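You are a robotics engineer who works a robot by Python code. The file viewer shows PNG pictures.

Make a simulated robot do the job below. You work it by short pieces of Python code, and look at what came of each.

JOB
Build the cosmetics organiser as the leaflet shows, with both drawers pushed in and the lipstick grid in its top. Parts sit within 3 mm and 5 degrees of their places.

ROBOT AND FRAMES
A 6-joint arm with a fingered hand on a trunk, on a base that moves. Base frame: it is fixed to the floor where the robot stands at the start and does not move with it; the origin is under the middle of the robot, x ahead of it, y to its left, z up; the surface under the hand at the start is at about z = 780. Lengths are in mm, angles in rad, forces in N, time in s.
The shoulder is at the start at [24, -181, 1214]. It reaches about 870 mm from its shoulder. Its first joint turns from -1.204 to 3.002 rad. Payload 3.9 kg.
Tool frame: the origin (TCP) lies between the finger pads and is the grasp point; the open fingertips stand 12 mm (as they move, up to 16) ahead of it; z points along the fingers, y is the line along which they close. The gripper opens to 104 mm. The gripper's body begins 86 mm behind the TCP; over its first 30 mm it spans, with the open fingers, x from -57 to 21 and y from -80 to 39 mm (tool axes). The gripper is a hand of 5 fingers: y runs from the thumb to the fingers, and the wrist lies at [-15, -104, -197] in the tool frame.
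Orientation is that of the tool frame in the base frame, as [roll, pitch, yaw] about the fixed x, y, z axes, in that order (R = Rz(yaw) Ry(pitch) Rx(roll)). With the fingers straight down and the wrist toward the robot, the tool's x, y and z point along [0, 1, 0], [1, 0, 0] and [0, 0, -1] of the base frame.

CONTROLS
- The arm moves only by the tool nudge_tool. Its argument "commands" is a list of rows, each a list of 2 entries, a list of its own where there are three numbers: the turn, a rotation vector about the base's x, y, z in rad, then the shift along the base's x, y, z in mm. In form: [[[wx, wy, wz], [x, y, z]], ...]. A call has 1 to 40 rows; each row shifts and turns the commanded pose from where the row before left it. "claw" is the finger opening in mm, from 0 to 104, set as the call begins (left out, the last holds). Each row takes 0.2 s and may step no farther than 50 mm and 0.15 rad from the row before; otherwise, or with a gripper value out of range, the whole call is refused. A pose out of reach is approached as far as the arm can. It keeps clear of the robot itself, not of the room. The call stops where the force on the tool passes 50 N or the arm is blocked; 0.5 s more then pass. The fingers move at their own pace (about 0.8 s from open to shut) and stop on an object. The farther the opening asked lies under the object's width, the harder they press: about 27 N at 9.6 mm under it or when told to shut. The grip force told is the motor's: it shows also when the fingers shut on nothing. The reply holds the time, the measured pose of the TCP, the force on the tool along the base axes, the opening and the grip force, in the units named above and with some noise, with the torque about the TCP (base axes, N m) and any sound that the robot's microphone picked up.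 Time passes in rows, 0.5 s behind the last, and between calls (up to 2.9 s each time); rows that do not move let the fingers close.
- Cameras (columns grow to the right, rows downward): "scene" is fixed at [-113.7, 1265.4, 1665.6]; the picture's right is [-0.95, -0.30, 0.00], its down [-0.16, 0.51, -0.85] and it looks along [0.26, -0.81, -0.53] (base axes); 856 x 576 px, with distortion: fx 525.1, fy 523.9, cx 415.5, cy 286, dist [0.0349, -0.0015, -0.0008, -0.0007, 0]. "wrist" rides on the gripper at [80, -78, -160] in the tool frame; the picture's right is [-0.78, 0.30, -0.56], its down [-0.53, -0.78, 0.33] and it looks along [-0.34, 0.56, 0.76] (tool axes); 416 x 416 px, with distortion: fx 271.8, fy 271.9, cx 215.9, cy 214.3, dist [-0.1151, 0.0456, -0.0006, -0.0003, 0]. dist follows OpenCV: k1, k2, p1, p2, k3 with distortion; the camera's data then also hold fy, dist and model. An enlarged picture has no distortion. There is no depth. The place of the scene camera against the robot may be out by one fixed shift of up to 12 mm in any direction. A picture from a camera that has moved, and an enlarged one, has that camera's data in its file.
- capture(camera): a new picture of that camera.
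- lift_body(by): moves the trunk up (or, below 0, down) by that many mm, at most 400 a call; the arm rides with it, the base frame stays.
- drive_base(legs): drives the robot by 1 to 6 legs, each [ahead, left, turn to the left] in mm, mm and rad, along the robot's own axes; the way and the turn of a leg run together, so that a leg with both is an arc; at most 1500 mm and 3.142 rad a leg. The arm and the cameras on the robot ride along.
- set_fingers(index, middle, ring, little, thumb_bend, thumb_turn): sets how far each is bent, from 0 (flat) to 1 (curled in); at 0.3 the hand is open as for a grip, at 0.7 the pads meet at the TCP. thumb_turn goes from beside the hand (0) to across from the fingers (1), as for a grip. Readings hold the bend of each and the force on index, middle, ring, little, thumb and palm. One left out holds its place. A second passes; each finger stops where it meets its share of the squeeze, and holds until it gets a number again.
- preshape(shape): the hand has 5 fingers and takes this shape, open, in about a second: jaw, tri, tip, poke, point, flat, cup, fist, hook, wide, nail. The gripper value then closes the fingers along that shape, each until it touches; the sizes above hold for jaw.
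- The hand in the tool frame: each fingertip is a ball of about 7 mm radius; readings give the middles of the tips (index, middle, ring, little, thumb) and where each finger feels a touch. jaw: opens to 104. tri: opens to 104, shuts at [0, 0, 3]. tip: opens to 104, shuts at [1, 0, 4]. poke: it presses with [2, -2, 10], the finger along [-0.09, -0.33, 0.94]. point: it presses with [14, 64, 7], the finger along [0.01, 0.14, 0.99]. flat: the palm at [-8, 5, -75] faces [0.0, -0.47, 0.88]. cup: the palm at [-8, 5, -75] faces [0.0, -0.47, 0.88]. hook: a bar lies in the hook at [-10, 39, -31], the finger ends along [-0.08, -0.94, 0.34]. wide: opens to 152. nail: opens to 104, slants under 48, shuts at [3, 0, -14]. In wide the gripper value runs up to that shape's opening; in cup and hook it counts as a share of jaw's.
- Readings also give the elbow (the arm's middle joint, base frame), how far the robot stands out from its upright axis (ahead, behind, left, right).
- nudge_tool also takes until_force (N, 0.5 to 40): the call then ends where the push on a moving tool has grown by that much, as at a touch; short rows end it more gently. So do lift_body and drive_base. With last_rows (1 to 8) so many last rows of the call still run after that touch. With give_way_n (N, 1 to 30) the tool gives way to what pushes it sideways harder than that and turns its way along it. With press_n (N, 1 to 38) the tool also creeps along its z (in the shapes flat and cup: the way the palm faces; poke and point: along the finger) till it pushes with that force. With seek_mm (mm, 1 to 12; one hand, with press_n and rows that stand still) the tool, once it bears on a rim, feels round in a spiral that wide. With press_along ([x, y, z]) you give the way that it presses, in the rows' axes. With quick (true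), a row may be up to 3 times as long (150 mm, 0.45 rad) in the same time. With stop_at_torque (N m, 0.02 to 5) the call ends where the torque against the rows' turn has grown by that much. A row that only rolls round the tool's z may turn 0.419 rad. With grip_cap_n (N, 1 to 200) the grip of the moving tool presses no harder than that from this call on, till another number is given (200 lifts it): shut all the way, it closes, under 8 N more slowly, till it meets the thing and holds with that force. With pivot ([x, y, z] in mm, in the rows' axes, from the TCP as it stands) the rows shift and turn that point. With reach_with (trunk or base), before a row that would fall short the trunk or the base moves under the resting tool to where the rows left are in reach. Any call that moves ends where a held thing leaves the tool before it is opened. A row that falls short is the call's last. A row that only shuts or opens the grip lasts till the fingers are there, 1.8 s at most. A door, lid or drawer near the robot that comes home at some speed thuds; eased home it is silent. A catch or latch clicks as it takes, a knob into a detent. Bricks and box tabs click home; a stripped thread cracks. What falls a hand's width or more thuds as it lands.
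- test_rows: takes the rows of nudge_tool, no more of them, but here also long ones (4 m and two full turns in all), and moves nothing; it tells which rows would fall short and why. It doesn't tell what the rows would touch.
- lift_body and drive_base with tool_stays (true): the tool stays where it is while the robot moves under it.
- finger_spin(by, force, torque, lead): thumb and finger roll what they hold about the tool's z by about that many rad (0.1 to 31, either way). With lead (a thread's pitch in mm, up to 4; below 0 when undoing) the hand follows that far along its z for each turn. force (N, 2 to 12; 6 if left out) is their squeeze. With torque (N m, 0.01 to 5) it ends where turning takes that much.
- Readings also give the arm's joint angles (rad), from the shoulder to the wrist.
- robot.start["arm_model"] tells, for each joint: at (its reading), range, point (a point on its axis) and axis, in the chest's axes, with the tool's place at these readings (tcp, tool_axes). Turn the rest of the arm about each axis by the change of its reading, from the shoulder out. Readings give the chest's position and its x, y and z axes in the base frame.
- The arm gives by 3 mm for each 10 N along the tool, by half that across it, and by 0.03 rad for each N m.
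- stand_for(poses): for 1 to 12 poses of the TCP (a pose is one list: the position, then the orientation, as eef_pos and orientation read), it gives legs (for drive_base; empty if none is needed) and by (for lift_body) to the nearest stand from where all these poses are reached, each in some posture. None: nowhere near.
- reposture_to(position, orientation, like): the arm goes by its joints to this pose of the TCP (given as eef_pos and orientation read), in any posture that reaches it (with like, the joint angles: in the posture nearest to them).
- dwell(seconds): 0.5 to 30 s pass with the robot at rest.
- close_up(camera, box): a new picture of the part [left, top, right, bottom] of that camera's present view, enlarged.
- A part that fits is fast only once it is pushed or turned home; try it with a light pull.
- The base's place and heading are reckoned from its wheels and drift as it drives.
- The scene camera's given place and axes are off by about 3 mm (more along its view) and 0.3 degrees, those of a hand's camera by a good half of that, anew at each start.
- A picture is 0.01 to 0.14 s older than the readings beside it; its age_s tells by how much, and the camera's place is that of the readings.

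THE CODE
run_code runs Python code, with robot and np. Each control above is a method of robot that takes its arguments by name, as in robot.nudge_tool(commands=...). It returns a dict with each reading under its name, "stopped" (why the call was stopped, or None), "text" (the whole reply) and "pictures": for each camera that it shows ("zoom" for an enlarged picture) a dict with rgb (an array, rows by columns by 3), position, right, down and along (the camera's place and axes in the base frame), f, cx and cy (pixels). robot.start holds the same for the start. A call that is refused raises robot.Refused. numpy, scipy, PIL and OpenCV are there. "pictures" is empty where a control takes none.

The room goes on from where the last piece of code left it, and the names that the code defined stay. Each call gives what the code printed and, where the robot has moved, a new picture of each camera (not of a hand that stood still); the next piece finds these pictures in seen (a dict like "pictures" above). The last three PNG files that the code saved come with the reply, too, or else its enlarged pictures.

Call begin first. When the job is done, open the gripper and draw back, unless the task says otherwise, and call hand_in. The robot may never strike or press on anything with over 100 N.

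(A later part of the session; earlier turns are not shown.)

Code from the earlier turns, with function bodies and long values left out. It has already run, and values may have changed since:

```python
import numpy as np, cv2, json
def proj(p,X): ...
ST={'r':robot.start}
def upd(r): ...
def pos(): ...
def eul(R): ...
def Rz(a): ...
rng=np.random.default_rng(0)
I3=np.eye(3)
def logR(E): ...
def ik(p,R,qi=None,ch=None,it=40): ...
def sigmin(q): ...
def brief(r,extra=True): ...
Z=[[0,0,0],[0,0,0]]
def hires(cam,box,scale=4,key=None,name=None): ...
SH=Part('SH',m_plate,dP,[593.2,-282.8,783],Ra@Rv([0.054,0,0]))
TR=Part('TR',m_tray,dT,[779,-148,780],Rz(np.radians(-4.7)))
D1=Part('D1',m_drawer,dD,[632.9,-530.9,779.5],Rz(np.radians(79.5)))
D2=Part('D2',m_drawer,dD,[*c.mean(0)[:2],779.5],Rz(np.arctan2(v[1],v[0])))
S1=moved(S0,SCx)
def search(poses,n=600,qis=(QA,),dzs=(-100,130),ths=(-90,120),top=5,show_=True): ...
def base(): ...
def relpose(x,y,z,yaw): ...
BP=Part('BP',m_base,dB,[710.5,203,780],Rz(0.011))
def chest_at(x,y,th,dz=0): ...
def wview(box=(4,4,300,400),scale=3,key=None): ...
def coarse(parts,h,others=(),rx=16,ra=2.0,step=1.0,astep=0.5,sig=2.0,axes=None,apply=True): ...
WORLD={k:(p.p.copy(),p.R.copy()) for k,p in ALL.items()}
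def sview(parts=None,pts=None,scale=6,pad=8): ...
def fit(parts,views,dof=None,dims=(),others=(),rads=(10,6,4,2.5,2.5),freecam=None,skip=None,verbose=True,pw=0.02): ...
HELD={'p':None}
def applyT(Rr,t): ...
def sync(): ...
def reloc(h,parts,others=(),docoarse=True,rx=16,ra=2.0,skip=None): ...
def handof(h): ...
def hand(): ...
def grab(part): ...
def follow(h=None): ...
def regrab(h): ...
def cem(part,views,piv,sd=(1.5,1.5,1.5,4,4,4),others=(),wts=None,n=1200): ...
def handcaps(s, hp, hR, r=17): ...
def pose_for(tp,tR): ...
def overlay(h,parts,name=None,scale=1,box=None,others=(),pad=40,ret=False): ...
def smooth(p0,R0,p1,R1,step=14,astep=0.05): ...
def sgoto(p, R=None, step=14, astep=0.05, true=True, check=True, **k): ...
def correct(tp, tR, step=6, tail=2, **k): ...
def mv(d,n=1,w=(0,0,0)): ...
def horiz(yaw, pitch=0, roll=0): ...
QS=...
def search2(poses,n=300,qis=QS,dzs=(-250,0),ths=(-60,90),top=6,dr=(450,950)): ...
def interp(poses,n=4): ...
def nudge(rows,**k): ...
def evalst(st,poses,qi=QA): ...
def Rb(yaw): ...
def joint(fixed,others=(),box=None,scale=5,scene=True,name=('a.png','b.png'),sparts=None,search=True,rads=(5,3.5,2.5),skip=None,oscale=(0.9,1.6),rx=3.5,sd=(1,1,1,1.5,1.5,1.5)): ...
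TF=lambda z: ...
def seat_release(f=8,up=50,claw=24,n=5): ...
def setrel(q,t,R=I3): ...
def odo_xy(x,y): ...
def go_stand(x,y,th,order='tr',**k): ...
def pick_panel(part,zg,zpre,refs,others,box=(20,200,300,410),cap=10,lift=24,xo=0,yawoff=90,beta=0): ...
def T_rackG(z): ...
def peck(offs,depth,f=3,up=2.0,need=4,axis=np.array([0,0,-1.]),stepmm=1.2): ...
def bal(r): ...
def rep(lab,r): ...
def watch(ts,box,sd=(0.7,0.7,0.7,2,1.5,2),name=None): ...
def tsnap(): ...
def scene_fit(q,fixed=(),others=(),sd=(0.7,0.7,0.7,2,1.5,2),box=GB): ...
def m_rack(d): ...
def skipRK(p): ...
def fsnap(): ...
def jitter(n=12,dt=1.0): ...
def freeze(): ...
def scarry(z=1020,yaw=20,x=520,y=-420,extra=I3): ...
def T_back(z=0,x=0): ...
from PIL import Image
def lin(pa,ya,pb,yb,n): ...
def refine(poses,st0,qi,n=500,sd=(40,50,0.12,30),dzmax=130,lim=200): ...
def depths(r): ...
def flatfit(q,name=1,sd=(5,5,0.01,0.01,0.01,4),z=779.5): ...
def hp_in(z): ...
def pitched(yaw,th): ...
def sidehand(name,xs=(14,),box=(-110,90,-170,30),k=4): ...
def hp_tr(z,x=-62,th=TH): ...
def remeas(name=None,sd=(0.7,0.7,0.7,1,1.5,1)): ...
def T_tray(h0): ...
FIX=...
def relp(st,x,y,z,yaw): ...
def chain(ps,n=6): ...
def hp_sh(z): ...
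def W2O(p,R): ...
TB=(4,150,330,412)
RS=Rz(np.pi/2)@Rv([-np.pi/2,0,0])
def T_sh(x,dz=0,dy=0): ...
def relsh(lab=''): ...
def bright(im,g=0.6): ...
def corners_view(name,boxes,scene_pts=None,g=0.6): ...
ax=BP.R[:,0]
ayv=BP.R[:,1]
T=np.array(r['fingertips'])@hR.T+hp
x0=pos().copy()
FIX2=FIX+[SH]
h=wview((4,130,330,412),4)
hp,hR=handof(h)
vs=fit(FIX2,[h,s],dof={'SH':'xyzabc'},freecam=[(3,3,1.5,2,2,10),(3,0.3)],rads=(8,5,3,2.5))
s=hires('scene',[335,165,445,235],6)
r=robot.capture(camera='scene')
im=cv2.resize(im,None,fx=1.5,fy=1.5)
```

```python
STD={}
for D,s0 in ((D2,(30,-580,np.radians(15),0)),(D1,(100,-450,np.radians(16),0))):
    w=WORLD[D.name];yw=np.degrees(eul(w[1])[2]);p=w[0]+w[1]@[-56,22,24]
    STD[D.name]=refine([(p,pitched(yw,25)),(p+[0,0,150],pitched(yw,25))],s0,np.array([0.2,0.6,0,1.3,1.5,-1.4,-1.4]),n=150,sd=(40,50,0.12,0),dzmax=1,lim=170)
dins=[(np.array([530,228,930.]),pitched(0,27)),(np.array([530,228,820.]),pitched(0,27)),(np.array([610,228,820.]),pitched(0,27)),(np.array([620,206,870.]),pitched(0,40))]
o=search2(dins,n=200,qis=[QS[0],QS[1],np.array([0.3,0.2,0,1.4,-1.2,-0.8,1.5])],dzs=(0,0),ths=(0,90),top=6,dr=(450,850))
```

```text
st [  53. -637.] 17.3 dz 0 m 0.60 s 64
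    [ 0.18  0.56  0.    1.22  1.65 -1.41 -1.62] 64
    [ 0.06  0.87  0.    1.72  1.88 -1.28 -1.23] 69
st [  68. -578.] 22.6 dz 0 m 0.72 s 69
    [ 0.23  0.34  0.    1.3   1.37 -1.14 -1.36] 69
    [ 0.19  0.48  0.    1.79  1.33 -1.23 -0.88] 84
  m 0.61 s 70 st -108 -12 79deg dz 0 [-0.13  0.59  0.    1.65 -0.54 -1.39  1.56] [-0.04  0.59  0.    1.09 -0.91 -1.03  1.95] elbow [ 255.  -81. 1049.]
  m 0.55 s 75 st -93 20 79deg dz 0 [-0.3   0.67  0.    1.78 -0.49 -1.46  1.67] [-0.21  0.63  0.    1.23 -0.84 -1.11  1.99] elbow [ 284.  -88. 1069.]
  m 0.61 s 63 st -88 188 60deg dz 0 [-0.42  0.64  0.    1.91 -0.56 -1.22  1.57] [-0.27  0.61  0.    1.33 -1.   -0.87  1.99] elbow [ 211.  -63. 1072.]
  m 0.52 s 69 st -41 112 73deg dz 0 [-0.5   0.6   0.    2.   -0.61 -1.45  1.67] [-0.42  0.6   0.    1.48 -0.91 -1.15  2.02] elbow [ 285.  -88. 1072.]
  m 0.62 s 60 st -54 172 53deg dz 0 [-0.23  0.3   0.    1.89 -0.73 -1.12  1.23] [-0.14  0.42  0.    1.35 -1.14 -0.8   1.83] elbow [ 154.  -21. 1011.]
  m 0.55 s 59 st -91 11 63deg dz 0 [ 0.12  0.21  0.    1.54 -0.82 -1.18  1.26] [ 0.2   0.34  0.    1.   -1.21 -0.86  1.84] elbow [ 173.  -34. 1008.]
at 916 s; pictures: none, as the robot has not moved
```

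```python
r=nudge([Z]*2,claw=22)
p,R=W2O([545,206,900],horiz(0,0));sgoto(p,R,step=14)
p,R=W2O([545,206,980],horiz(0,0));sgoto(p,R,step=14)
sgoto(*W2O([610,360,1000],horiz(30,0)),step=16,astep=0.07)
p,R=relpose(540,-530,1020,5);sgoto(p,R,true=False,step=16,astep=0.08)
scarry(z=1020,yaw=25,x=480,y=-420)
go_stand(53,-625,17,'tr');sync()
print(D2.p,D1.p,pos())
```

```text
t 942.0 pos [ 584.3 -911.6 1021.2] ori [180.   -0.1 129.1] F [0.4, 0.2, -0.4] M [0.02, 0.0, 0.01] gap 20.8 gf 0.0 stop None
   q [0.244, 0.911, 0.0, 1.784, 1.121, -1.311, -0.248] base [19.3, -616.9, 0.243] ff [0.0, 0.1, 0.0, 0.1, 0.0, 0.0] chest [-11.7, -631.5, 1326.7]
[ 501.658 -776.744  779.64 ] [ 596.366 -576.772  780.276] [ 584.3 -911.6 1021.2]
at 942 s; pictures: scene, wrist
```

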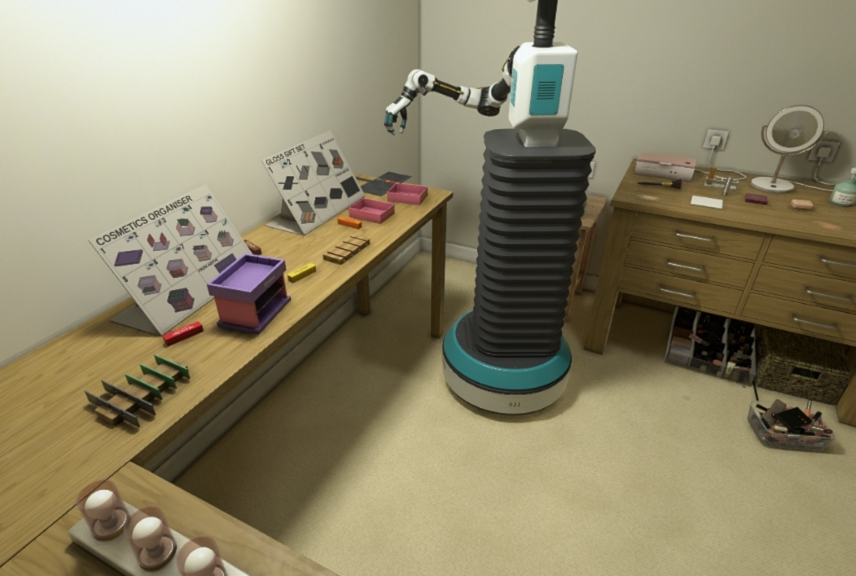

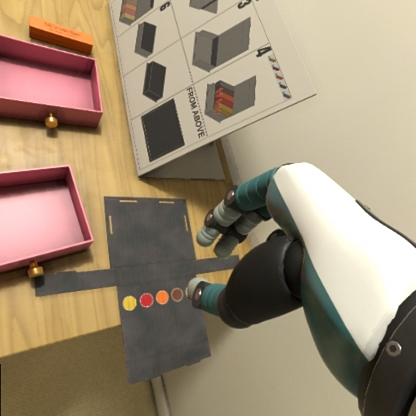

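```python
def hp_dr(D,z,x=-55.7,y=22,th=25): return D.p+D.R@[x,y,z],pitched(np.degrees(eul(D.R)[2]),th)
p,R=hp_dr(D2,150,-50,0);sgoto(p,R,step=14,astep=0.06);upd(robot.dwell(seconds=0.5))
h1=wview((4,4,330,412),3);reloc(h1,[D2,D1]);overlay(h1,[D2,D1],'a.png',1)
s=sview([D1,D2],pad=8);overlay(s,[D1,D2],'b.png',1.3);print(D2.d,D1.d is D2.d)
```

```text
coarse 3.12 1.06 0.5 [0. 4. 0.]
fit n 590 med 0.30 inl 0.90
   cam 0 [-0.81  0.4  -0.65 -0.87 -2.02 -0.46]
reloc: moved [0.8 3.9 1. ] D2 [ 502.4 -772.8  780.6] [ 0.12 -0.04 86.42]
{'D': np.float64(111.17590866784688), 'W': np.float64(143.9491341500217), 'H': np.float64(39.774465579080314), 'w': np.float64(2.6202186613730647), 'fl': np.float64(3.04293149844144)} True
at 947 s; pictures: scene, wrist, a.png, b.png
```

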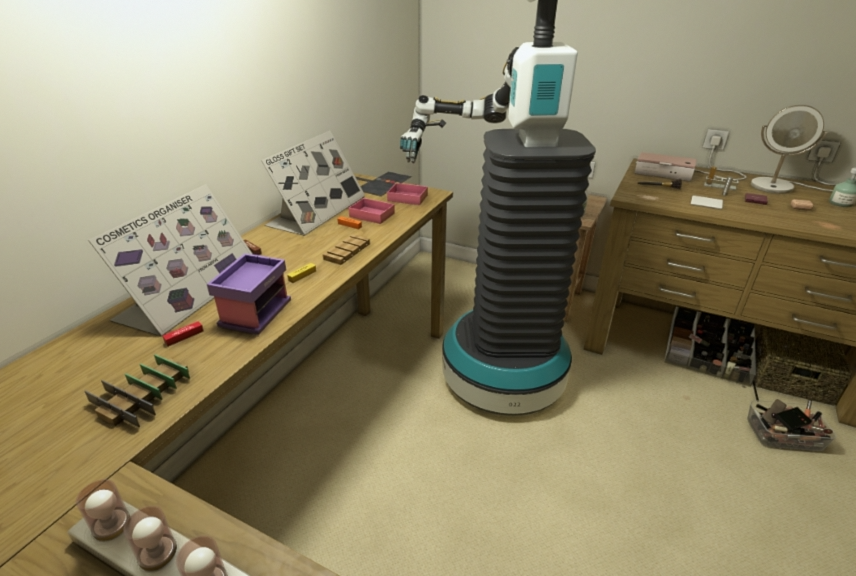

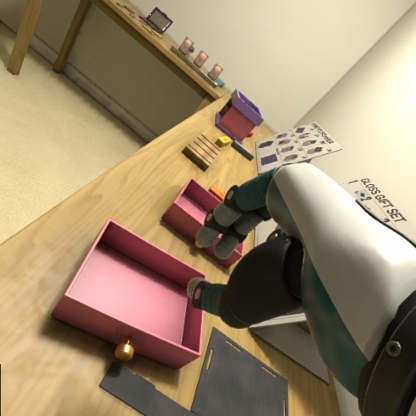

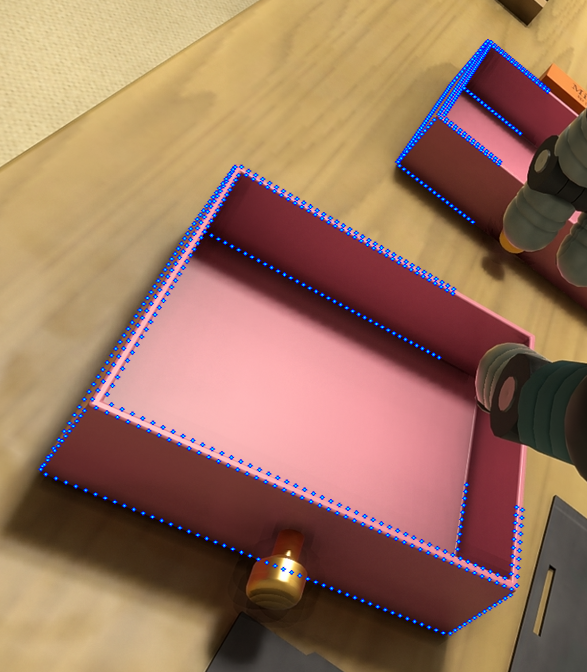

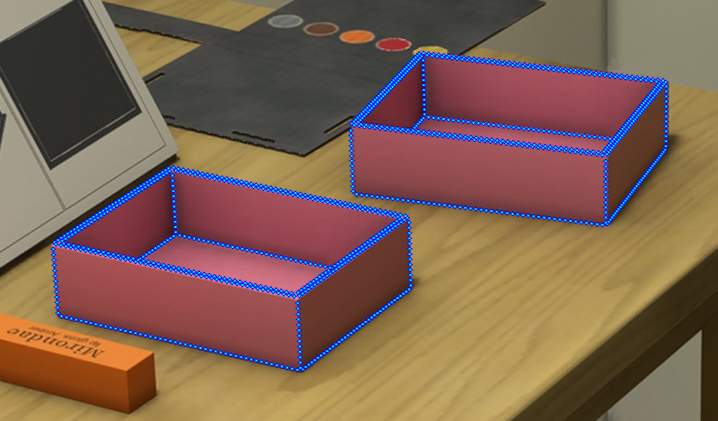

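```python
def pick_drawer(D,others,th=25,y=21,cap=9):
    global TB
    TB=(4,120,330,412)
    p,R=hp_dr(D,62,y=y,th=th);sgoto(p,R,step=10);upd(robot.dwell(seconds=0.5))
    h=wview(TB,3);Rr,t=coarse([D],h,others,rx=5,ra=1.5,step=0.5,apply=False);applyT(Rr,t);reloc(h,[D],others,docoarse=False);overlay(h,[D],'c.png',1)
    hp,hR=handof(h);p,R=hp_dr(D,23.5,y=y,th=th)
    r=nudge(smooth(hp,hR,p,R,4)+[Z],until_force=2.5);brief(r,False);rep('in',r)
    if r['stopped']: return False
    r=nudge([Z]*5,claw=0,grip_cap_n=cap);rep('shut',r);r=freeze();print(r.get('touch'),r['force'],r['moment']);grab(D)
    r=nudge(mv([0,0,12],8)+[Z]*3);rep('lift',r);print(r['stopped'],r.get('mean force'),r.get('touch'),r['moment'])
    remeas(1,sd=(1,1,1.5,3,3,2));depths(r);return True
pick_drawer(D2,[D1])
```

```text
coarse 3.16 1.98 0.0 [0.  0.5 0. ]
fit n 218 med 0.31 inl 0.90
   cam 0 [-0.92 -1.11  0.79  0.89 -1.74  1.45]
reloc: moved [ 0.9  0.8 -1.2] D2 [ 503.3 -771.5  779.5] [ 0.21  0.01 86.34]
t 953.0 pos [ 476.6 -828.8  805. ] ori [154.8  -0.1 176.3] F [0.4, -0.4, 0.4] M [0.0, -0.02, -0.02] gap 20.8 gf 0.0 stop None
in ff [0.0, 0.0, 0.0, 0.0, 0.0] y [17.9, 18.3, -6.7, -8.8, -18.4] z [4.1, 3.8] 2.9 bal 0.0 gap 20.8 [0.62, 0.61, 0.95, 0.96, 0.62, 1.0]
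shut ff [4.0, 4.4, 0.0, 0.1, 8.5] y [6.9, 6.9, -6.4, -8.4, -7.3] z [3.7, 4.3] 2.6 bal -2.1 gap 0.0 [0.7, 0.7, 1.0, 1.0, 0.7, 1.0]
frozen ff [4.0, 4.3, 0.0, 0.1, 8.5] y [6.9, 6.9, -9.3, -7.3, -7.3] z [3.7, 4.3] 2.6 bal -1.3 gap 2.1 [0.7, 0.7, 1.0, 1.0, 0.7, 1.0]
[[8.9, 2.9, 1.3], [-8.7, 3.3, 2.1], None, None, [0.1, -2.1, 4.2]] [0.2, -0.7, 0.7] [-0.07, 0.0, 0.0]
lift ff [4.4, 4.2, 0.1, 0.0, 8.6] y [6.9, 6.9, -9.3, -7.3, -7.3] z [3.7, 4.3] 2.6 bal 4.5 gap 2.4 [0.7, 0.7, 1.0, 1.0, 0.7, 1.0]
None [-0.2, 0.03, -1.13] [[9.3, 3.3, 1.8], [-8.8, 3.0, 1.9], None, None, [0.0, -1.5, 5.1]] [-0.09, 0.01, 0.02]
cem 5.67 [ 1.  -1.8 -0.1 -1.4  2.7  0.5]
inl 0.90 in hand [-20.58  39.39  47.66] change [ 0.19 -3.19  1.38] [1.59 2.65 0.64]
      [ 502.5 -773.4  789.3] [ 2.88  1.58 86.95]
tip centres in tray frame [[-48.4, 31.4, 23.2], [-48.3, 13.4, 23.6], [-93.2, 0.5, 77.3], [-94.7, -10.9, 85.1], [-61.7, 21.7, 18.3]]
at 959 s; pictures: scene, wrist, c.png, a.png, b.png
```

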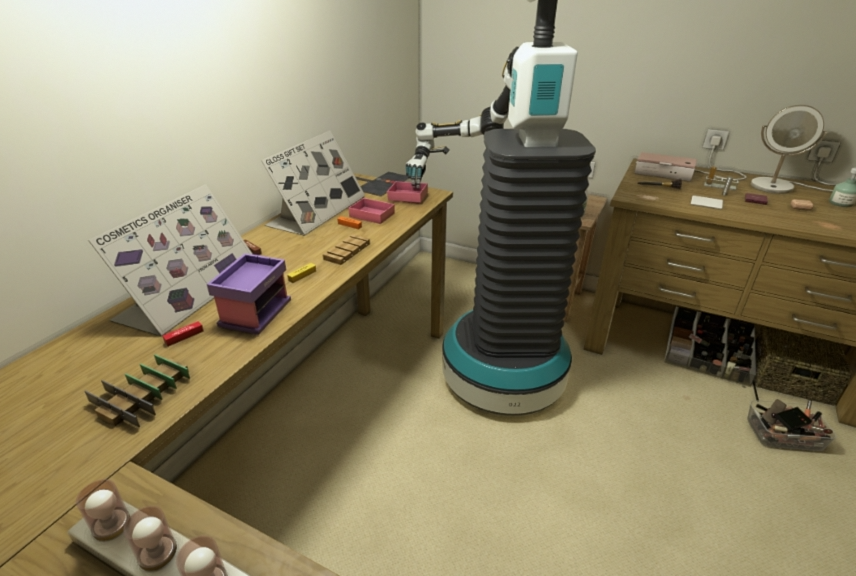

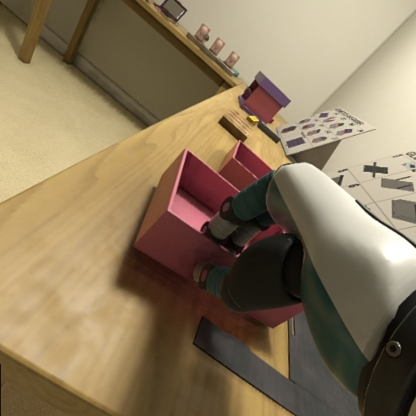

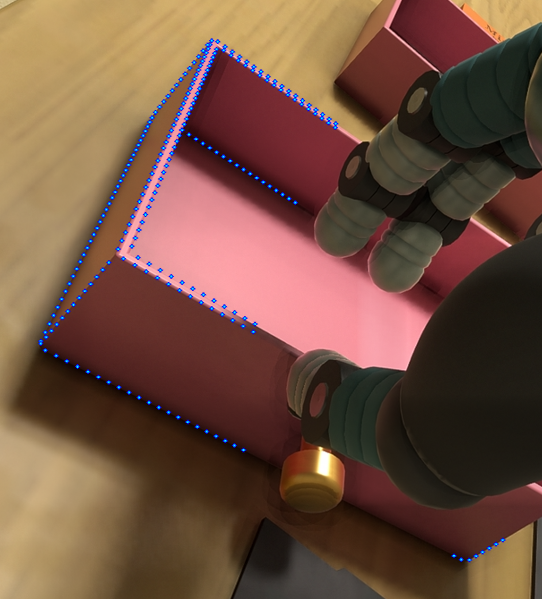

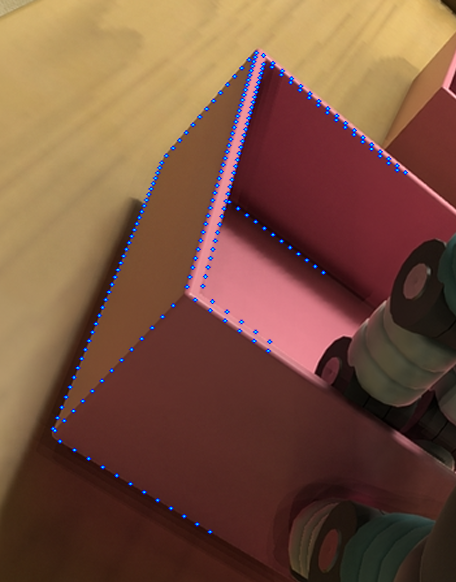

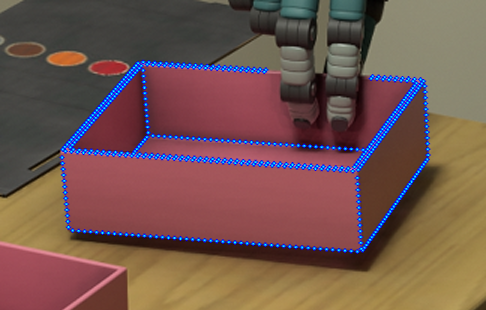

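```python
tp=D2.p+[0,0,12];correct(tp,Rz(eul(D2.R)[2]),step=5,tail=3);remeas()
r=upd(robot.dwell(seconds=4));rep('dw',r);remeas()
def level_pose(tcp,yaw):
    R=Rz(np.radians(yaw))@HELD['R'].T;return np.array(tcp,float),R
def rel_level(st,x,y,z,yaw): return level_pose(np.array([st[0],st[1],0])+Rz(st[2])@[x,y,z],yaw+np.degrees(st[2]))
for sti in ((-60,0,np.radians(72),0),(-90,10,np.radians(76),0),(-40,-40,np.radians(75),0)):
    ps=interp([rel_level(sti,470,-420,985,35),level_pose([520,228,975],0),level_pose([515,228,820],0),level_pose([610,228,820],0)])
    mm,Q,sm=evalst(sti,ps,np.array([0.2,0.7,0,1.7,1.1,-1.2,-0.5]));print(sti,round(mm,2),round(sm))
```

```text
cem 5.39 [ 0.1  0.   0.2 -0.7  0.   0.6]
inl 0.90 in hand [-20.05  39.21  47.68] change [ 0.53 -0.18  0.02] [ 0.13  0.52 -0.13]
      [ 501.  -773.2  801.4] [ 0.14  0.37 87.32]
dw ff [4.3, 4.3, 0.1, 0.1, 8.6] y [6.9, 8.0, -9.3, -7.3, -7.3] z [3.7, 4.1] 2.6 bal -1.3 gap 2.0 [0.7, 0.69, 1.0, 1.0, 0.7, 1.0]
cem 5.73 [-0.5  0.3 -0.4  0.1 -0.7 -0.5]
inl 0.89 in hand [-20.05  39.22  47.63] change [-0.    0.01 -0.05] [-0.02  0.01  0.01]
      [ 501.3 -773.   801.4] [ 0.18  0.36 87.32]
(-60, 0, np.float64(1.2566370614359172), 0) -1 0
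(-90, 10, np.float64(1.3264502315156905), 0) -1 0
(-40, -40, np.float64(1.3089969389957472), 0) -1 0
at 964 s; pictures: scene, wrist, 2984_zoom.png, 2985_zoom.png, 2986_zoom.png
```

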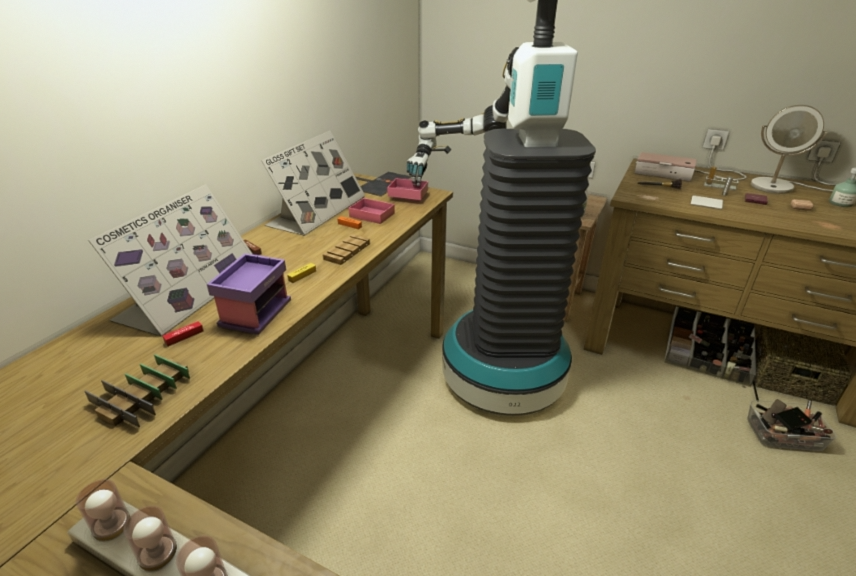

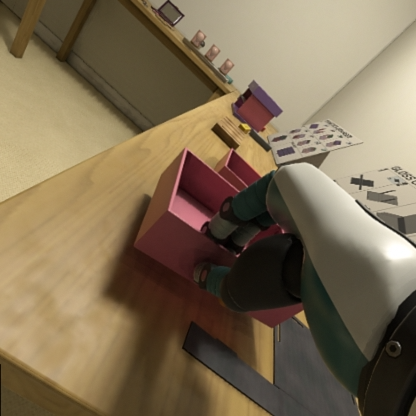

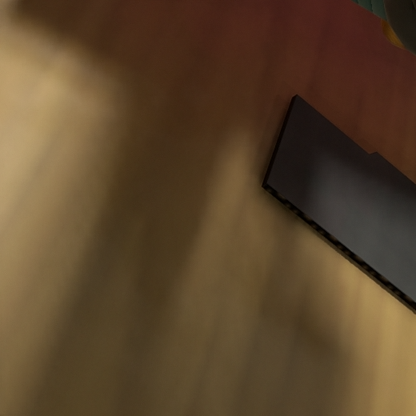

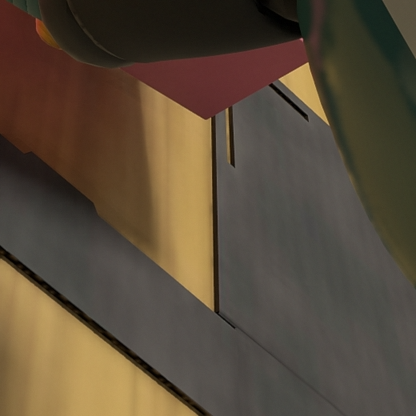

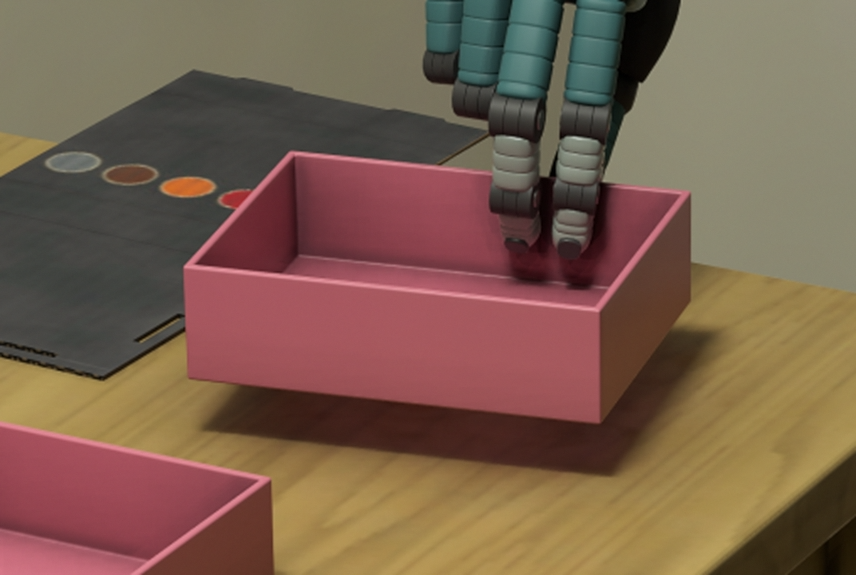

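```python
def trace(st,ps,qi):
    ch=chest_at(*st);q=qi
    for p,R in ps:
        q,e=ik(p,R,q,ch,it=25);print(p.round(),q.round(2),'e %.1f sig %.0f'%(e,sigmin(q)))
sti=(-90,10,np.radians(76),0)
trace(sti,interp([rel_level(sti,470,-420,985,35),level_pose([520,228,975],0),level_pose([515,228,820],0),level_pose([610,228,820],0)]),np.array([0.2,0.7,0,1.7,1.1,-1.2,-0.5]))
```

```text
[431. 364. 985.] [-0.15  1.2   0.    1.71  2.01 -0.55 -1.02] e 0.0 sig 37
[446. 342. 983.] [-0.69  1.68  0.    1.93  2.03  0.28 -0.59] e 9.5 sig 5
[461. 319. 982.] [-0.57  1.57  0.    2.04  2.65  0.37 -1.09] e 84.3 sig 11
[476. 296. 980.] [-0.72  1.79  0.    2.06  2.86  0.9  -1.05] e 26.5 sig 2
[490. 273. 978.] [-0.45  1.44  0.    2.1   2.86  1.17 -1.46] e 90.1 sig 39
[505. 251. 977.] [-0.27  1.2   0.    2.07  2.86  1.49 -1.6 ] e 85.8 sig 53
[520. 228. 975.] [-0.12  1.01  0.    1.98  2.86  1.74 -1.66] e 50.1 sig 59
[518. 228. 898.] [-0.13  0.78  0.    1.83  2.8   1.57 -1.69] e 0.0 sig 78
[515. 228. 820.] [-0.1   0.6   0.    1.61  2.62  1.37 -1.65] e 0.0 sig 92
[610. 228. 820.] [ 0.04  0.72  0.    1.3   2.73  1.15 -1.65] e 0.0 sig 92
at 964 s; pictures: none, as the robot has not moved
```

```python
b=base();stc=(b[0],b[1],b[2],0);qn=np.array(ST['r']['joint angles'])
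def torel(st,p): return Rz(-st[2])@(np.array(p)-[st[0],st[1],0])
s0=(0,0,0,0)
cur=torel(stc,hand()[0]);cy=np.degrees(eul(D2.R)[2]-b[2]);print(cur,cy)
fin=torel(sti,[515,228,960]);print(fin)
res=[]
for i in range(220):
    w1=(rng.uniform(400,640),rng.uniform(-560,-250),rng.uniform(950,1120),rng.uniform(10,60))
    w2=(rng.uniform(400,640),rng.uniform(-600,-300),rng.uniform(950,1120),rng.uniform(-70,-10))
    ps=interp([rel_level(s0,*cur,cy),rel_level(s0,cur[0],cur[1],930,cy),rel_level(s0,*w1),rel_level(s0,*w2),rel_level(s0,*fin,-76)])
    mm,Q,sm=evalst(s0,ps,qn)
    if mm>0: res.append((min(mm,sm/120),mm,sm,w1,w2,Q[-1]))
res.sort(key=lambda a:-a[0])
for a in res[:6]: print('m %.2f s %.0f'%a[1:3],np.round(a[3]),np.round(a[4]),a[5].round(2))
```

```text
[ 392.306 -315.488  825.551] 73.2790855591971
[ 357.887 -534.29   960.   ]
m 0.48 s 65 [ 610. -267.  982.   16.] [ 550. -450. 1060.  -62.] [-0.12  0.51  0.    1.8  -0.6  -1.52  1.39]
m 0.48 s 65 [ 627. -297. 1030.   26.] [ 637. -465.  986.  -49.] [-0.12  0.51  0.    1.8  -0.6  -1.52  1.39]
m 0.48 s 64 [ 502. -275. 1067.   51.] [ 630. -453.  998.  -46.] [-0.12  0.51  0.    1.8  -0.6  -1.52  1.39]
m 0.48 s 65 [ 624. -303.  987.   33.] [ 621. -425. 1111.  -33.] [-0.12  0.51  0.    1.8  -0.6  -1.52  1.39]
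m 0.48 s 65 [ 634. -253. 1039.   41.] [ 569. -512. 1070.  -50.] [-0.12  0.51  0.    1.8  -0.6  -1.52  1.39]
m 0.48 s 65 [ 572. -349.  971.   34.] [ 605. -485. 1090.  -25.] [-0.12  0.51  0.    1.8  -0.6  -1.52  1.39]
at 964 s; pictures: none, as the robot has not moved
```

```python
def carry_drawer(D,stand=(-90,10,76)):
    b=base();stc=(b[0],b[1],b[2],0);cur=torel(stc,hand()[0]);cy=np.degrees(eul(D.R)[2]-b[2])
    W=[(cur[0],cur[1],930,cy),(510,-285,1010,52),(610,-280,1000,25),(600,-460,1030,-50)]
    ps=interp([rel_level(s0,*cur,cy)]+[rel_level(s0,*w) for w in W]+[rel_level(s0,*fin,-76)])
    mm,Q,sm=evalst(s0,ps,np.array(ST['r']['joint angles']));print('plan',round(mm,2),round(sm))
    assert mm>0.2 and sm>35
    for w in W[:2]: r=sgoto(*rel_level(stc,*w),step=11,astep=0.045)
    rep('carry',r)
    go_stand(*stand,'tr',until_force=10);sync();b=base();stc=(b[0],b[1],b[2],0)
    for w in W[2:]: r=sgoto(*rel_level(stc,*w),step=12,astep=0.05)
    p,R=level_pose([505,228,975],0);r=sgoto(*W2O(p,R),step=12,astep=0.05);rep('there',r);upd(robot.dwell(seconds=0.5))
carry_drawer(D2)
h=wview((4,60,330,412),3);follow(h);overlay(h,FIX2+[D2],'a.png',1)
```

```text
plan 0.48 65
carry ff [4.3, 4.4, 0.0, 0.1, 8.7] y [6.9, 8.0, -9.3, -7.3, -7.3] z [3.7, 4.1] 2.6 bal 0.3 gap 1.9 [0.7, 0.69, 1.0, 1.0, 0.7, 1.0]
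t 992.0 pos [ 330.9  411.1 1009.9] ori [ 152.9    3.5 -147.5] F [-0.1, -0.3, -1.5] M [-0.07, -0.05, 0.0] gap 1.9 gf 8.8 stop None
   q [0.204, 0.75, 0.0, 1.78, 1.524, -1.058, -0.843] base [-105.1, 15.4, 1.25] ff [4.2, 4.6, 0.1, 0.0, 8.7, 0.0] chest [-105.7, -13.2, 1326.7]
there ff [4.2, 4.5, 0.0, 0.0, 8.9] y [6.9, 8.0, -9.3, -7.3, -7.3] z [3.7, 4.1] 2.6 bal 2.1 gap 1.6 [0.7, 0.69, 1.0, 1.0, 0.7, 1.0]
at 1008 s; pictures: scene, wrist, a.png
```

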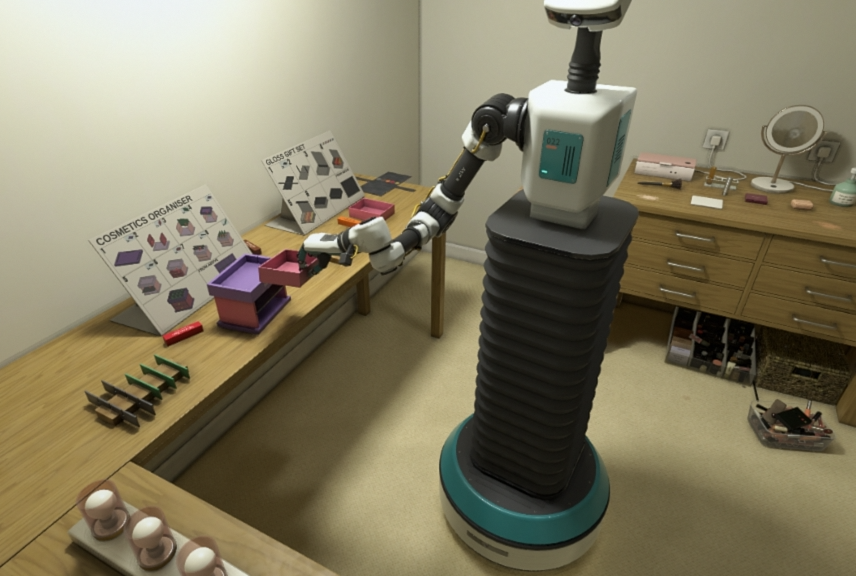

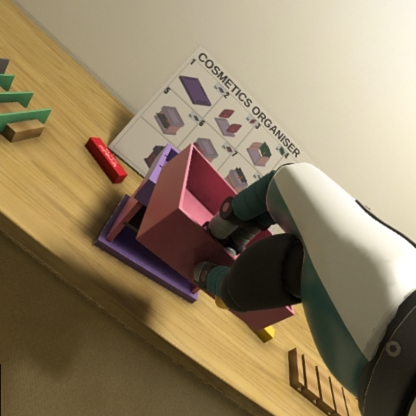

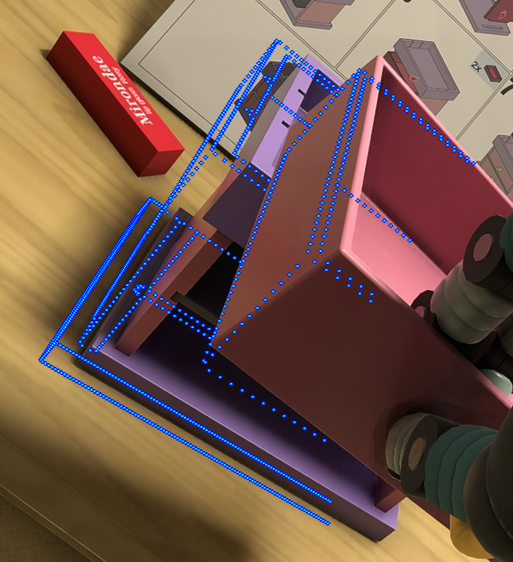

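```python
hp,hR=handof(h)
cem(D2,[h],hp,sd=(1,1,1,5,3,3),n=2000)
vs=fit([D2],[h],rads=(6,4,2.5),verbose=False);regrab(h);print(np.degrees(eul(D2.R)))
reloc(h,FIX2,others=[D2],rx=26,ra=2)
overlay(h,FIX2+[D2],'c.png',1.3)
remeas(1,sd=(0.7,0.7,0.7,1.5,1,1));depths(ST['r'])
```

```text
cem 3.18 [ 0.3 -0.8 -0.3  8.1 -0.4  1. ]
in hand [-15.56  38.41  49.61] change [ 4.49 -0.81  1.98] [-0.51  8.    2.75]
[ 8.457 -0.454 -1.593]
coarse 3.0 1.15 -1.5 [  6. -15.   0.]
fit n 645 med 0.31 inl 0.84
   cam 0 [  0.56   4.76  -0.39  -4.04   1.71 -11.13]
reloc: moved [  6.  -15.3   1.7] BP [717.8 144.  780.4] [ 0.24 -0.08 -3.95]
cem 5.93 [ 1.1 -0.2 -0.5 -0.4  0.7 -0.5]
inl 0.93 in hand [-15.54  38.79  50.32] change [0.03 0.39 0.7 ] [-0.13  0.18  0.01]
      [565.1 171.6 947.1] [ 8.62 -0.59 -1.52]
tip centres in tray frame [[-48.1, 31.6, 22.1], [-47.6, 13.9, 25.9], [-93.0, 10.8, 80.6], [-94.7, 0.8, 90.1], [-61.7, 21.7, 18.8]]
at 1008 s; pictures: c.png, a.png, b.png
```

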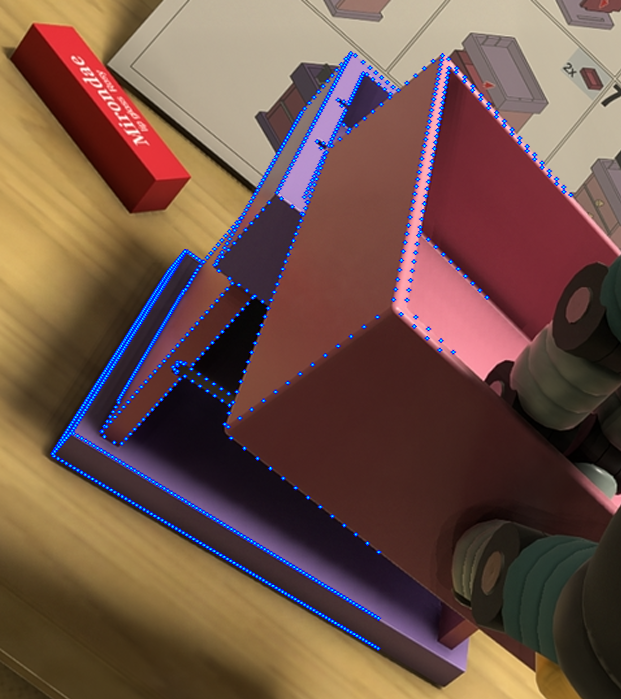

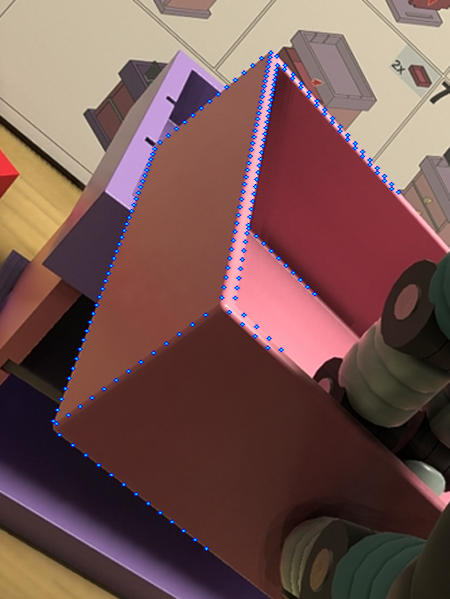

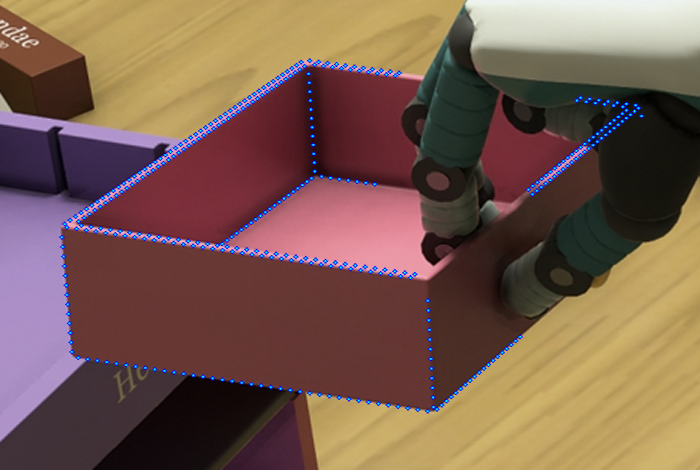

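```python
def T_dr(xb,z,dy=0): return BP.p+BP.R@[xb-55.6,dy,z],BP.R.copy()   # xb: x of the drawer's back face
def reldr(D,lab=''):
    d=BP.R.T@(D.p-BP.p);a=np.degrees(logR(BP.R.T@D.R))
    c=[BP.R.T@(D.p+D.R@[55.6,s*72,0]-BP.p) for s in(1,-1)]
    print(lab,'centre',d.round(2),'angles',a.round(2),'back left',c[0].round(2),'right',c[1].round(2));return d,a
p,R=pose_for(*T_dr(-92,150));sgoto(p,R,step=8,astep=0.03)
p,R=pose_for(*T_dr(-85,40));sgoto(p,R,step=9);upd(robot.dwell(seconds=0.5))
JD=dict(fixed=FIX2,box=(4,60,330,412),scale=3,sd=(0.7,0.7,0.7,1.5,0.7,0.7),oscale=(1.2,1.3),sparts=[D2,TR,BP])
joint(**JD);reldr(D2)
correct(*T_dr(-72,16),step=6,tail=3)
joint(**JD);reldr(D2)
```

```text
coarse 2.63 1.59 -0.3 [ 3.5 -1.7  0. ]
cem 5.23 [ 2.8 -1.5 -2.9  0.9 -0.4  0.9]
inl 0.89 cam [ 3.5  1.  -1.8  0.  -0.5 -6.3] in hand [-13.95  39.36  51.85] change [1.58 0.57 1.53] [ 0.05  1.75 -0.42]
 centre [-140.37    2.48   37.49] angles [1.44 0.13 0.98] back left [-86.01  75.4   39.19] right [-83.55 -68.53  35.56]
coarse 2.08 1.1 -0.3 [-3.5  0.7  0. ]
cem 5.38 [-1.9  0.1 -0.2  0.2 -0.1  0. ]
inl 0.85 cam [-2.3  2.3  1.6  0.5 -0.  -5.8] in hand [-13.81  39.2   51.86] change [ 0.14 -0.16  0.01] [-0.07  0.31 -0.14]
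 centre [-127.46   -0.4    15.24] angles [0.31 0.31 0.13] back left [-72.02  71.72  15.32] right [-71.71 -72.28  14.55]
at 1016 s; pictures: scene, wrist, a.png, b.png
```

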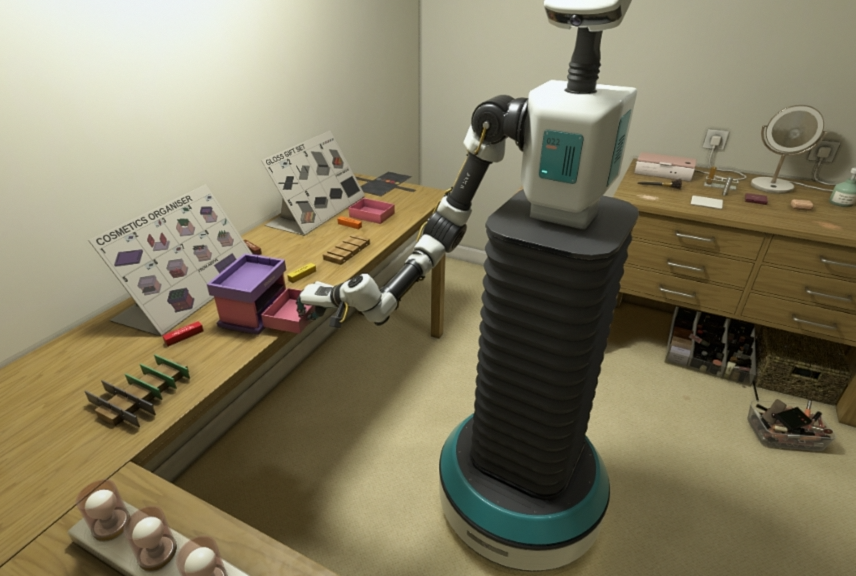

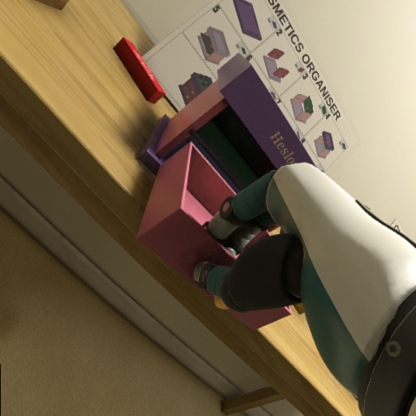

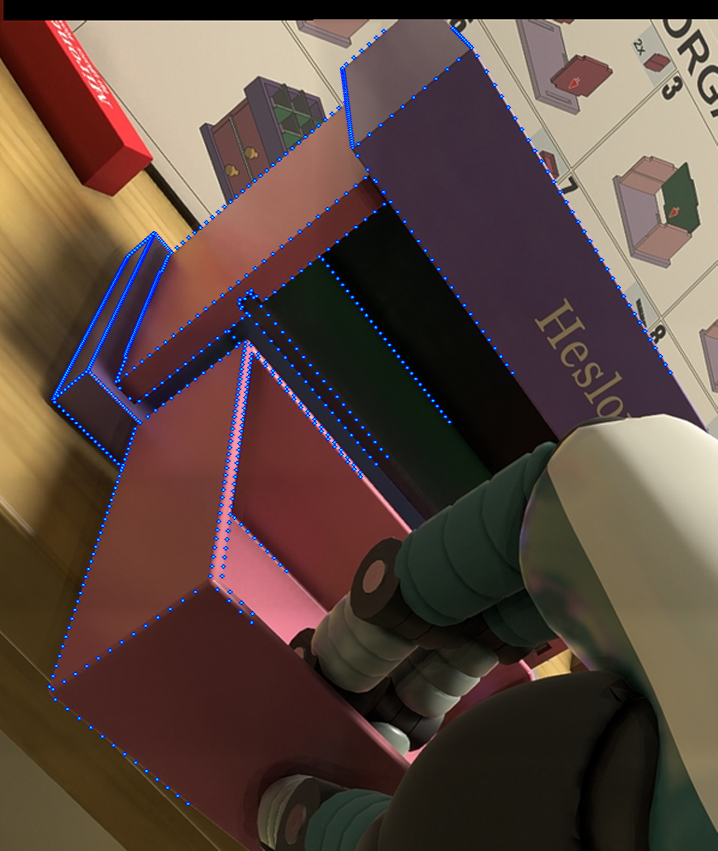

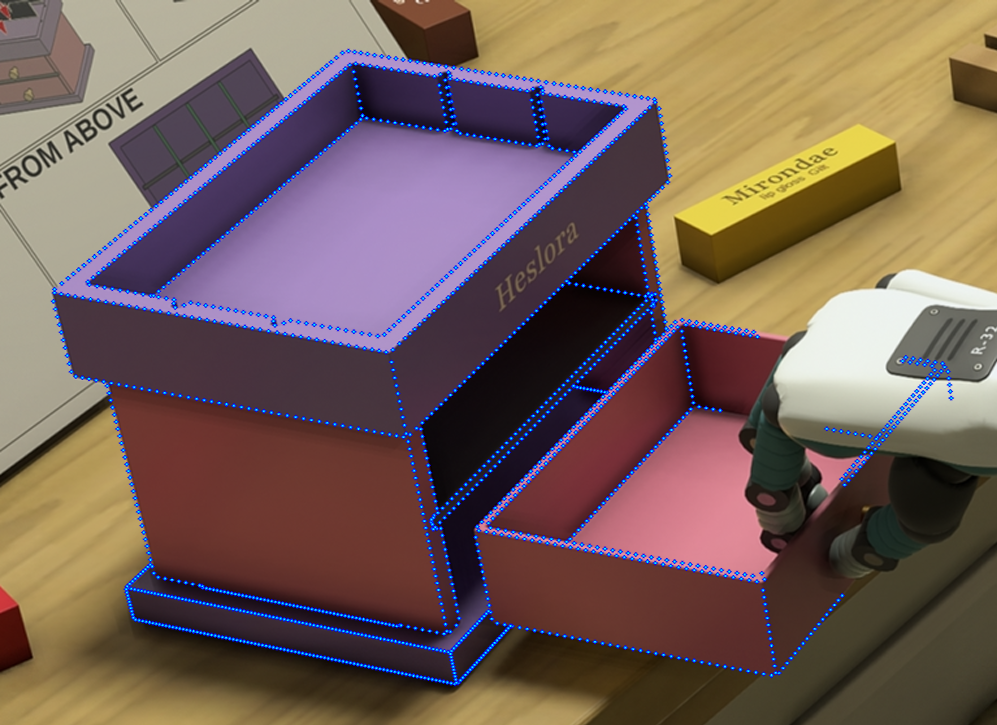

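```python
ax=BP.R[:,0]
r=correct(*T_dr(-62.3,16.2),step=3,tail=2,until_force=1.8)
r=nudge(mv([0,0,-1.7],2)+[Z]*2);print(r.get('mean force'))
joint(**JD);reldr(D2)
x0=pos().copy()
r=nudge(mv(ax*14,12),until_force=1.8);print('went',(BP.R.T@(pos()-x0)).round(1),r['stopped'],r['force']);rep('',r)
joint(**JD);reldr(D2)
```

```text
[0.02, -0.02, -1.2]
coarse 2.71 1.55 -0.3 [0.  0.7 0. ]
cem 5.61 [ 0.5 -0.  -0.5  0.1 -0.  -0.2]
inl 0.86 cam [ 1.   0.6 -0.5  1.1 -0.8 -3.9] in hand [-13.52  38.58  50.96] change [ 0.29 -0.62 -0.89] [0.26 0.07 0.13]
 centre [-117.31    0.75   15.62] angles [ 0.2  -0.08  0.06] back left [-61.79  72.81  15.94] right [-61.63 -71.19  15.44]
went [13.6  1.2 -0.9] None [-0.6, 1.1, -0.6]
 ff [3.9, 4.9, 0.0, 0.0, 8.5] y [6.9, 7.6, -9.3, -7.3, -7.3] z [3.7, 5.1] 2.6 bal -2.7 gap 1.8 [0.7, 0.69, 1.0, 1.0, 0.7, 1.0]
coarse 2.68 1.49 -0.3 [-0.7 -0.7 -0. ]
cem 5.09 [-1.2  0.1  0.3  0.1  1.9 -1.6]
inl 0.82 cam [-0.6  1.9  0.4  0.9 -0.4 -6.2] in hand [-13.91  36.29  49.92] change [-0.39 -2.29 -1.04] [ 1.36 -0.45  0.69]
 centre [-105.73    0.72   15.06] angles [ 0.22  1.15 -1.1 ] back left [-48.76  71.63  14.21] right [-51.54 -72.34  13.67]
at 1022 s; pictures: scene, wrist, a.png, b.png
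```

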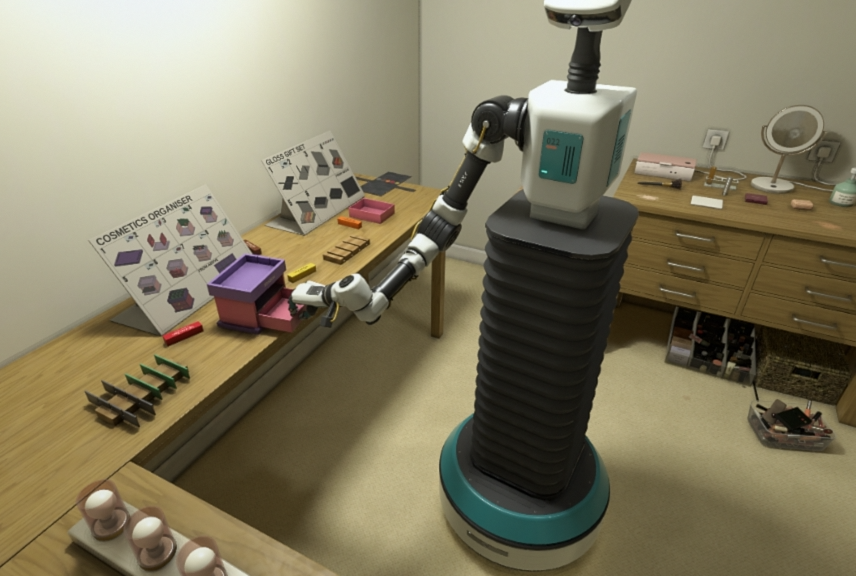

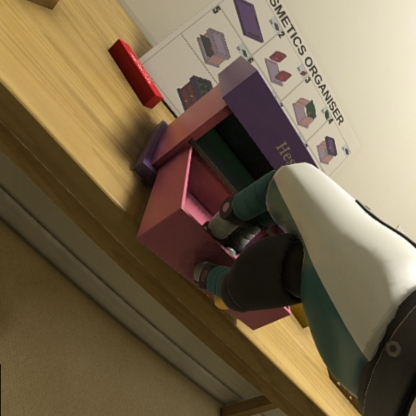

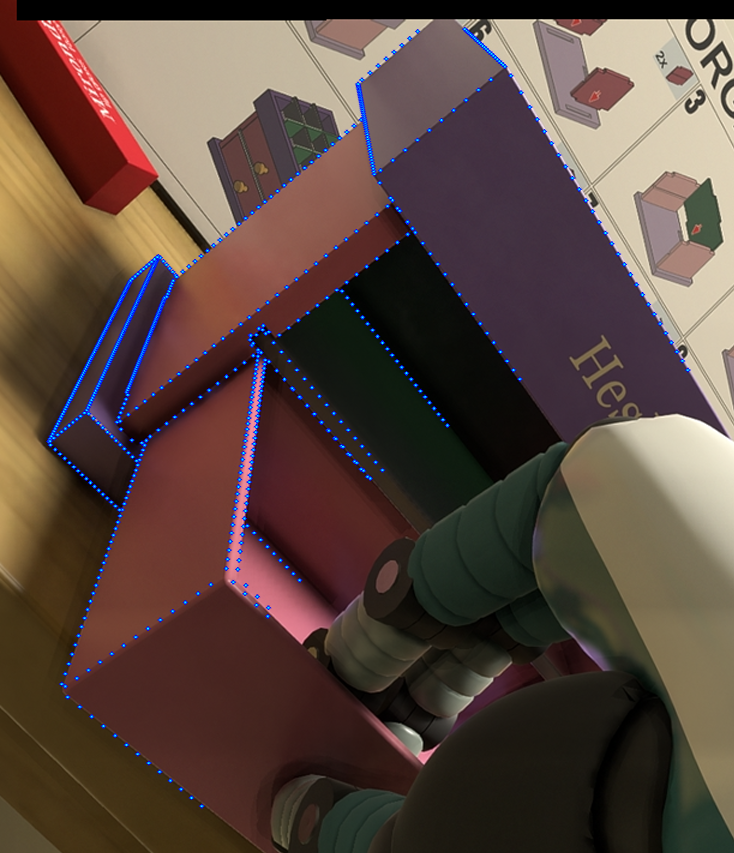

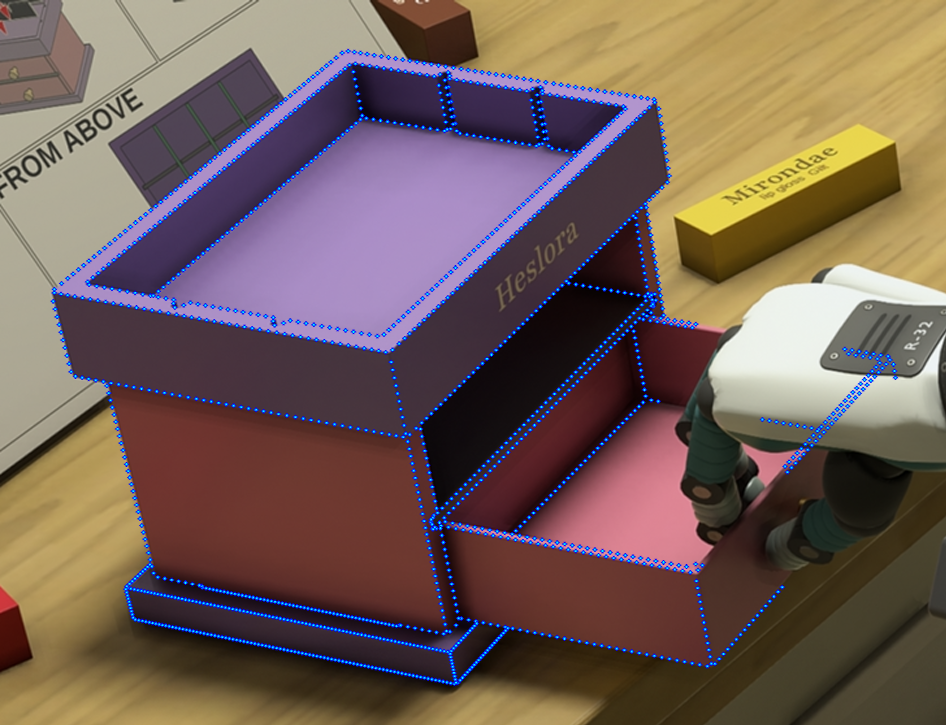

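```python
ayv=BP.R[:,1];x0=pos().copy()
r=nudge(mv(-ayv*1.6+ax*6+[0,0,-1.4],4)+mv(ax*43,20),until_force=2.2);print('went',(BP.R.T@(pos()-x0)).round(1),r['stopped'],r['force']);rep('',r)
r=nudge([Z]*3);print(r['mean force'],r['moment'])
joint(**JD);d,a=reldr(D2)
```

```text
went [47.5 -2.  -1.1] None [0.2, 0.0, -1.1]
 ff [3.9, 4.6, 0.0, 0.1, 8.6] y [6.9, 7.7, -9.3, -7.3, -7.3] z [3.7, 3.7] 2.6 bal -5.3 gap 1.7 [0.7, 0.69, 1.0, 1.0, 0.7, 1.0]
[-0.18, 0.05, -1.02] [0.0, 0.04, -0.01]
coarse 2.74 1.29 -0.3 [0.  0.7 0. ]
cem 3.25 [ 0.1 -0.9 -0.8  0.4 -0.9 -0.6]
inl 0.85 cam [ 0.1  0.7  0.3 -0.5 -0.6 -3.2] in hand [-14.11  37.91  50.46] change [-0.2   1.62  0.54] [-1.35  0.   -0.33]
 centre [-55.78  -0.91  13.99] angles [-0.06 -0.23 -0.37] back left [ 0.29 70.73 14.14] right [ -0.64 -73.27  14.29]
at 1028 s; pictures: scene, wrist, a.png, b.png
```

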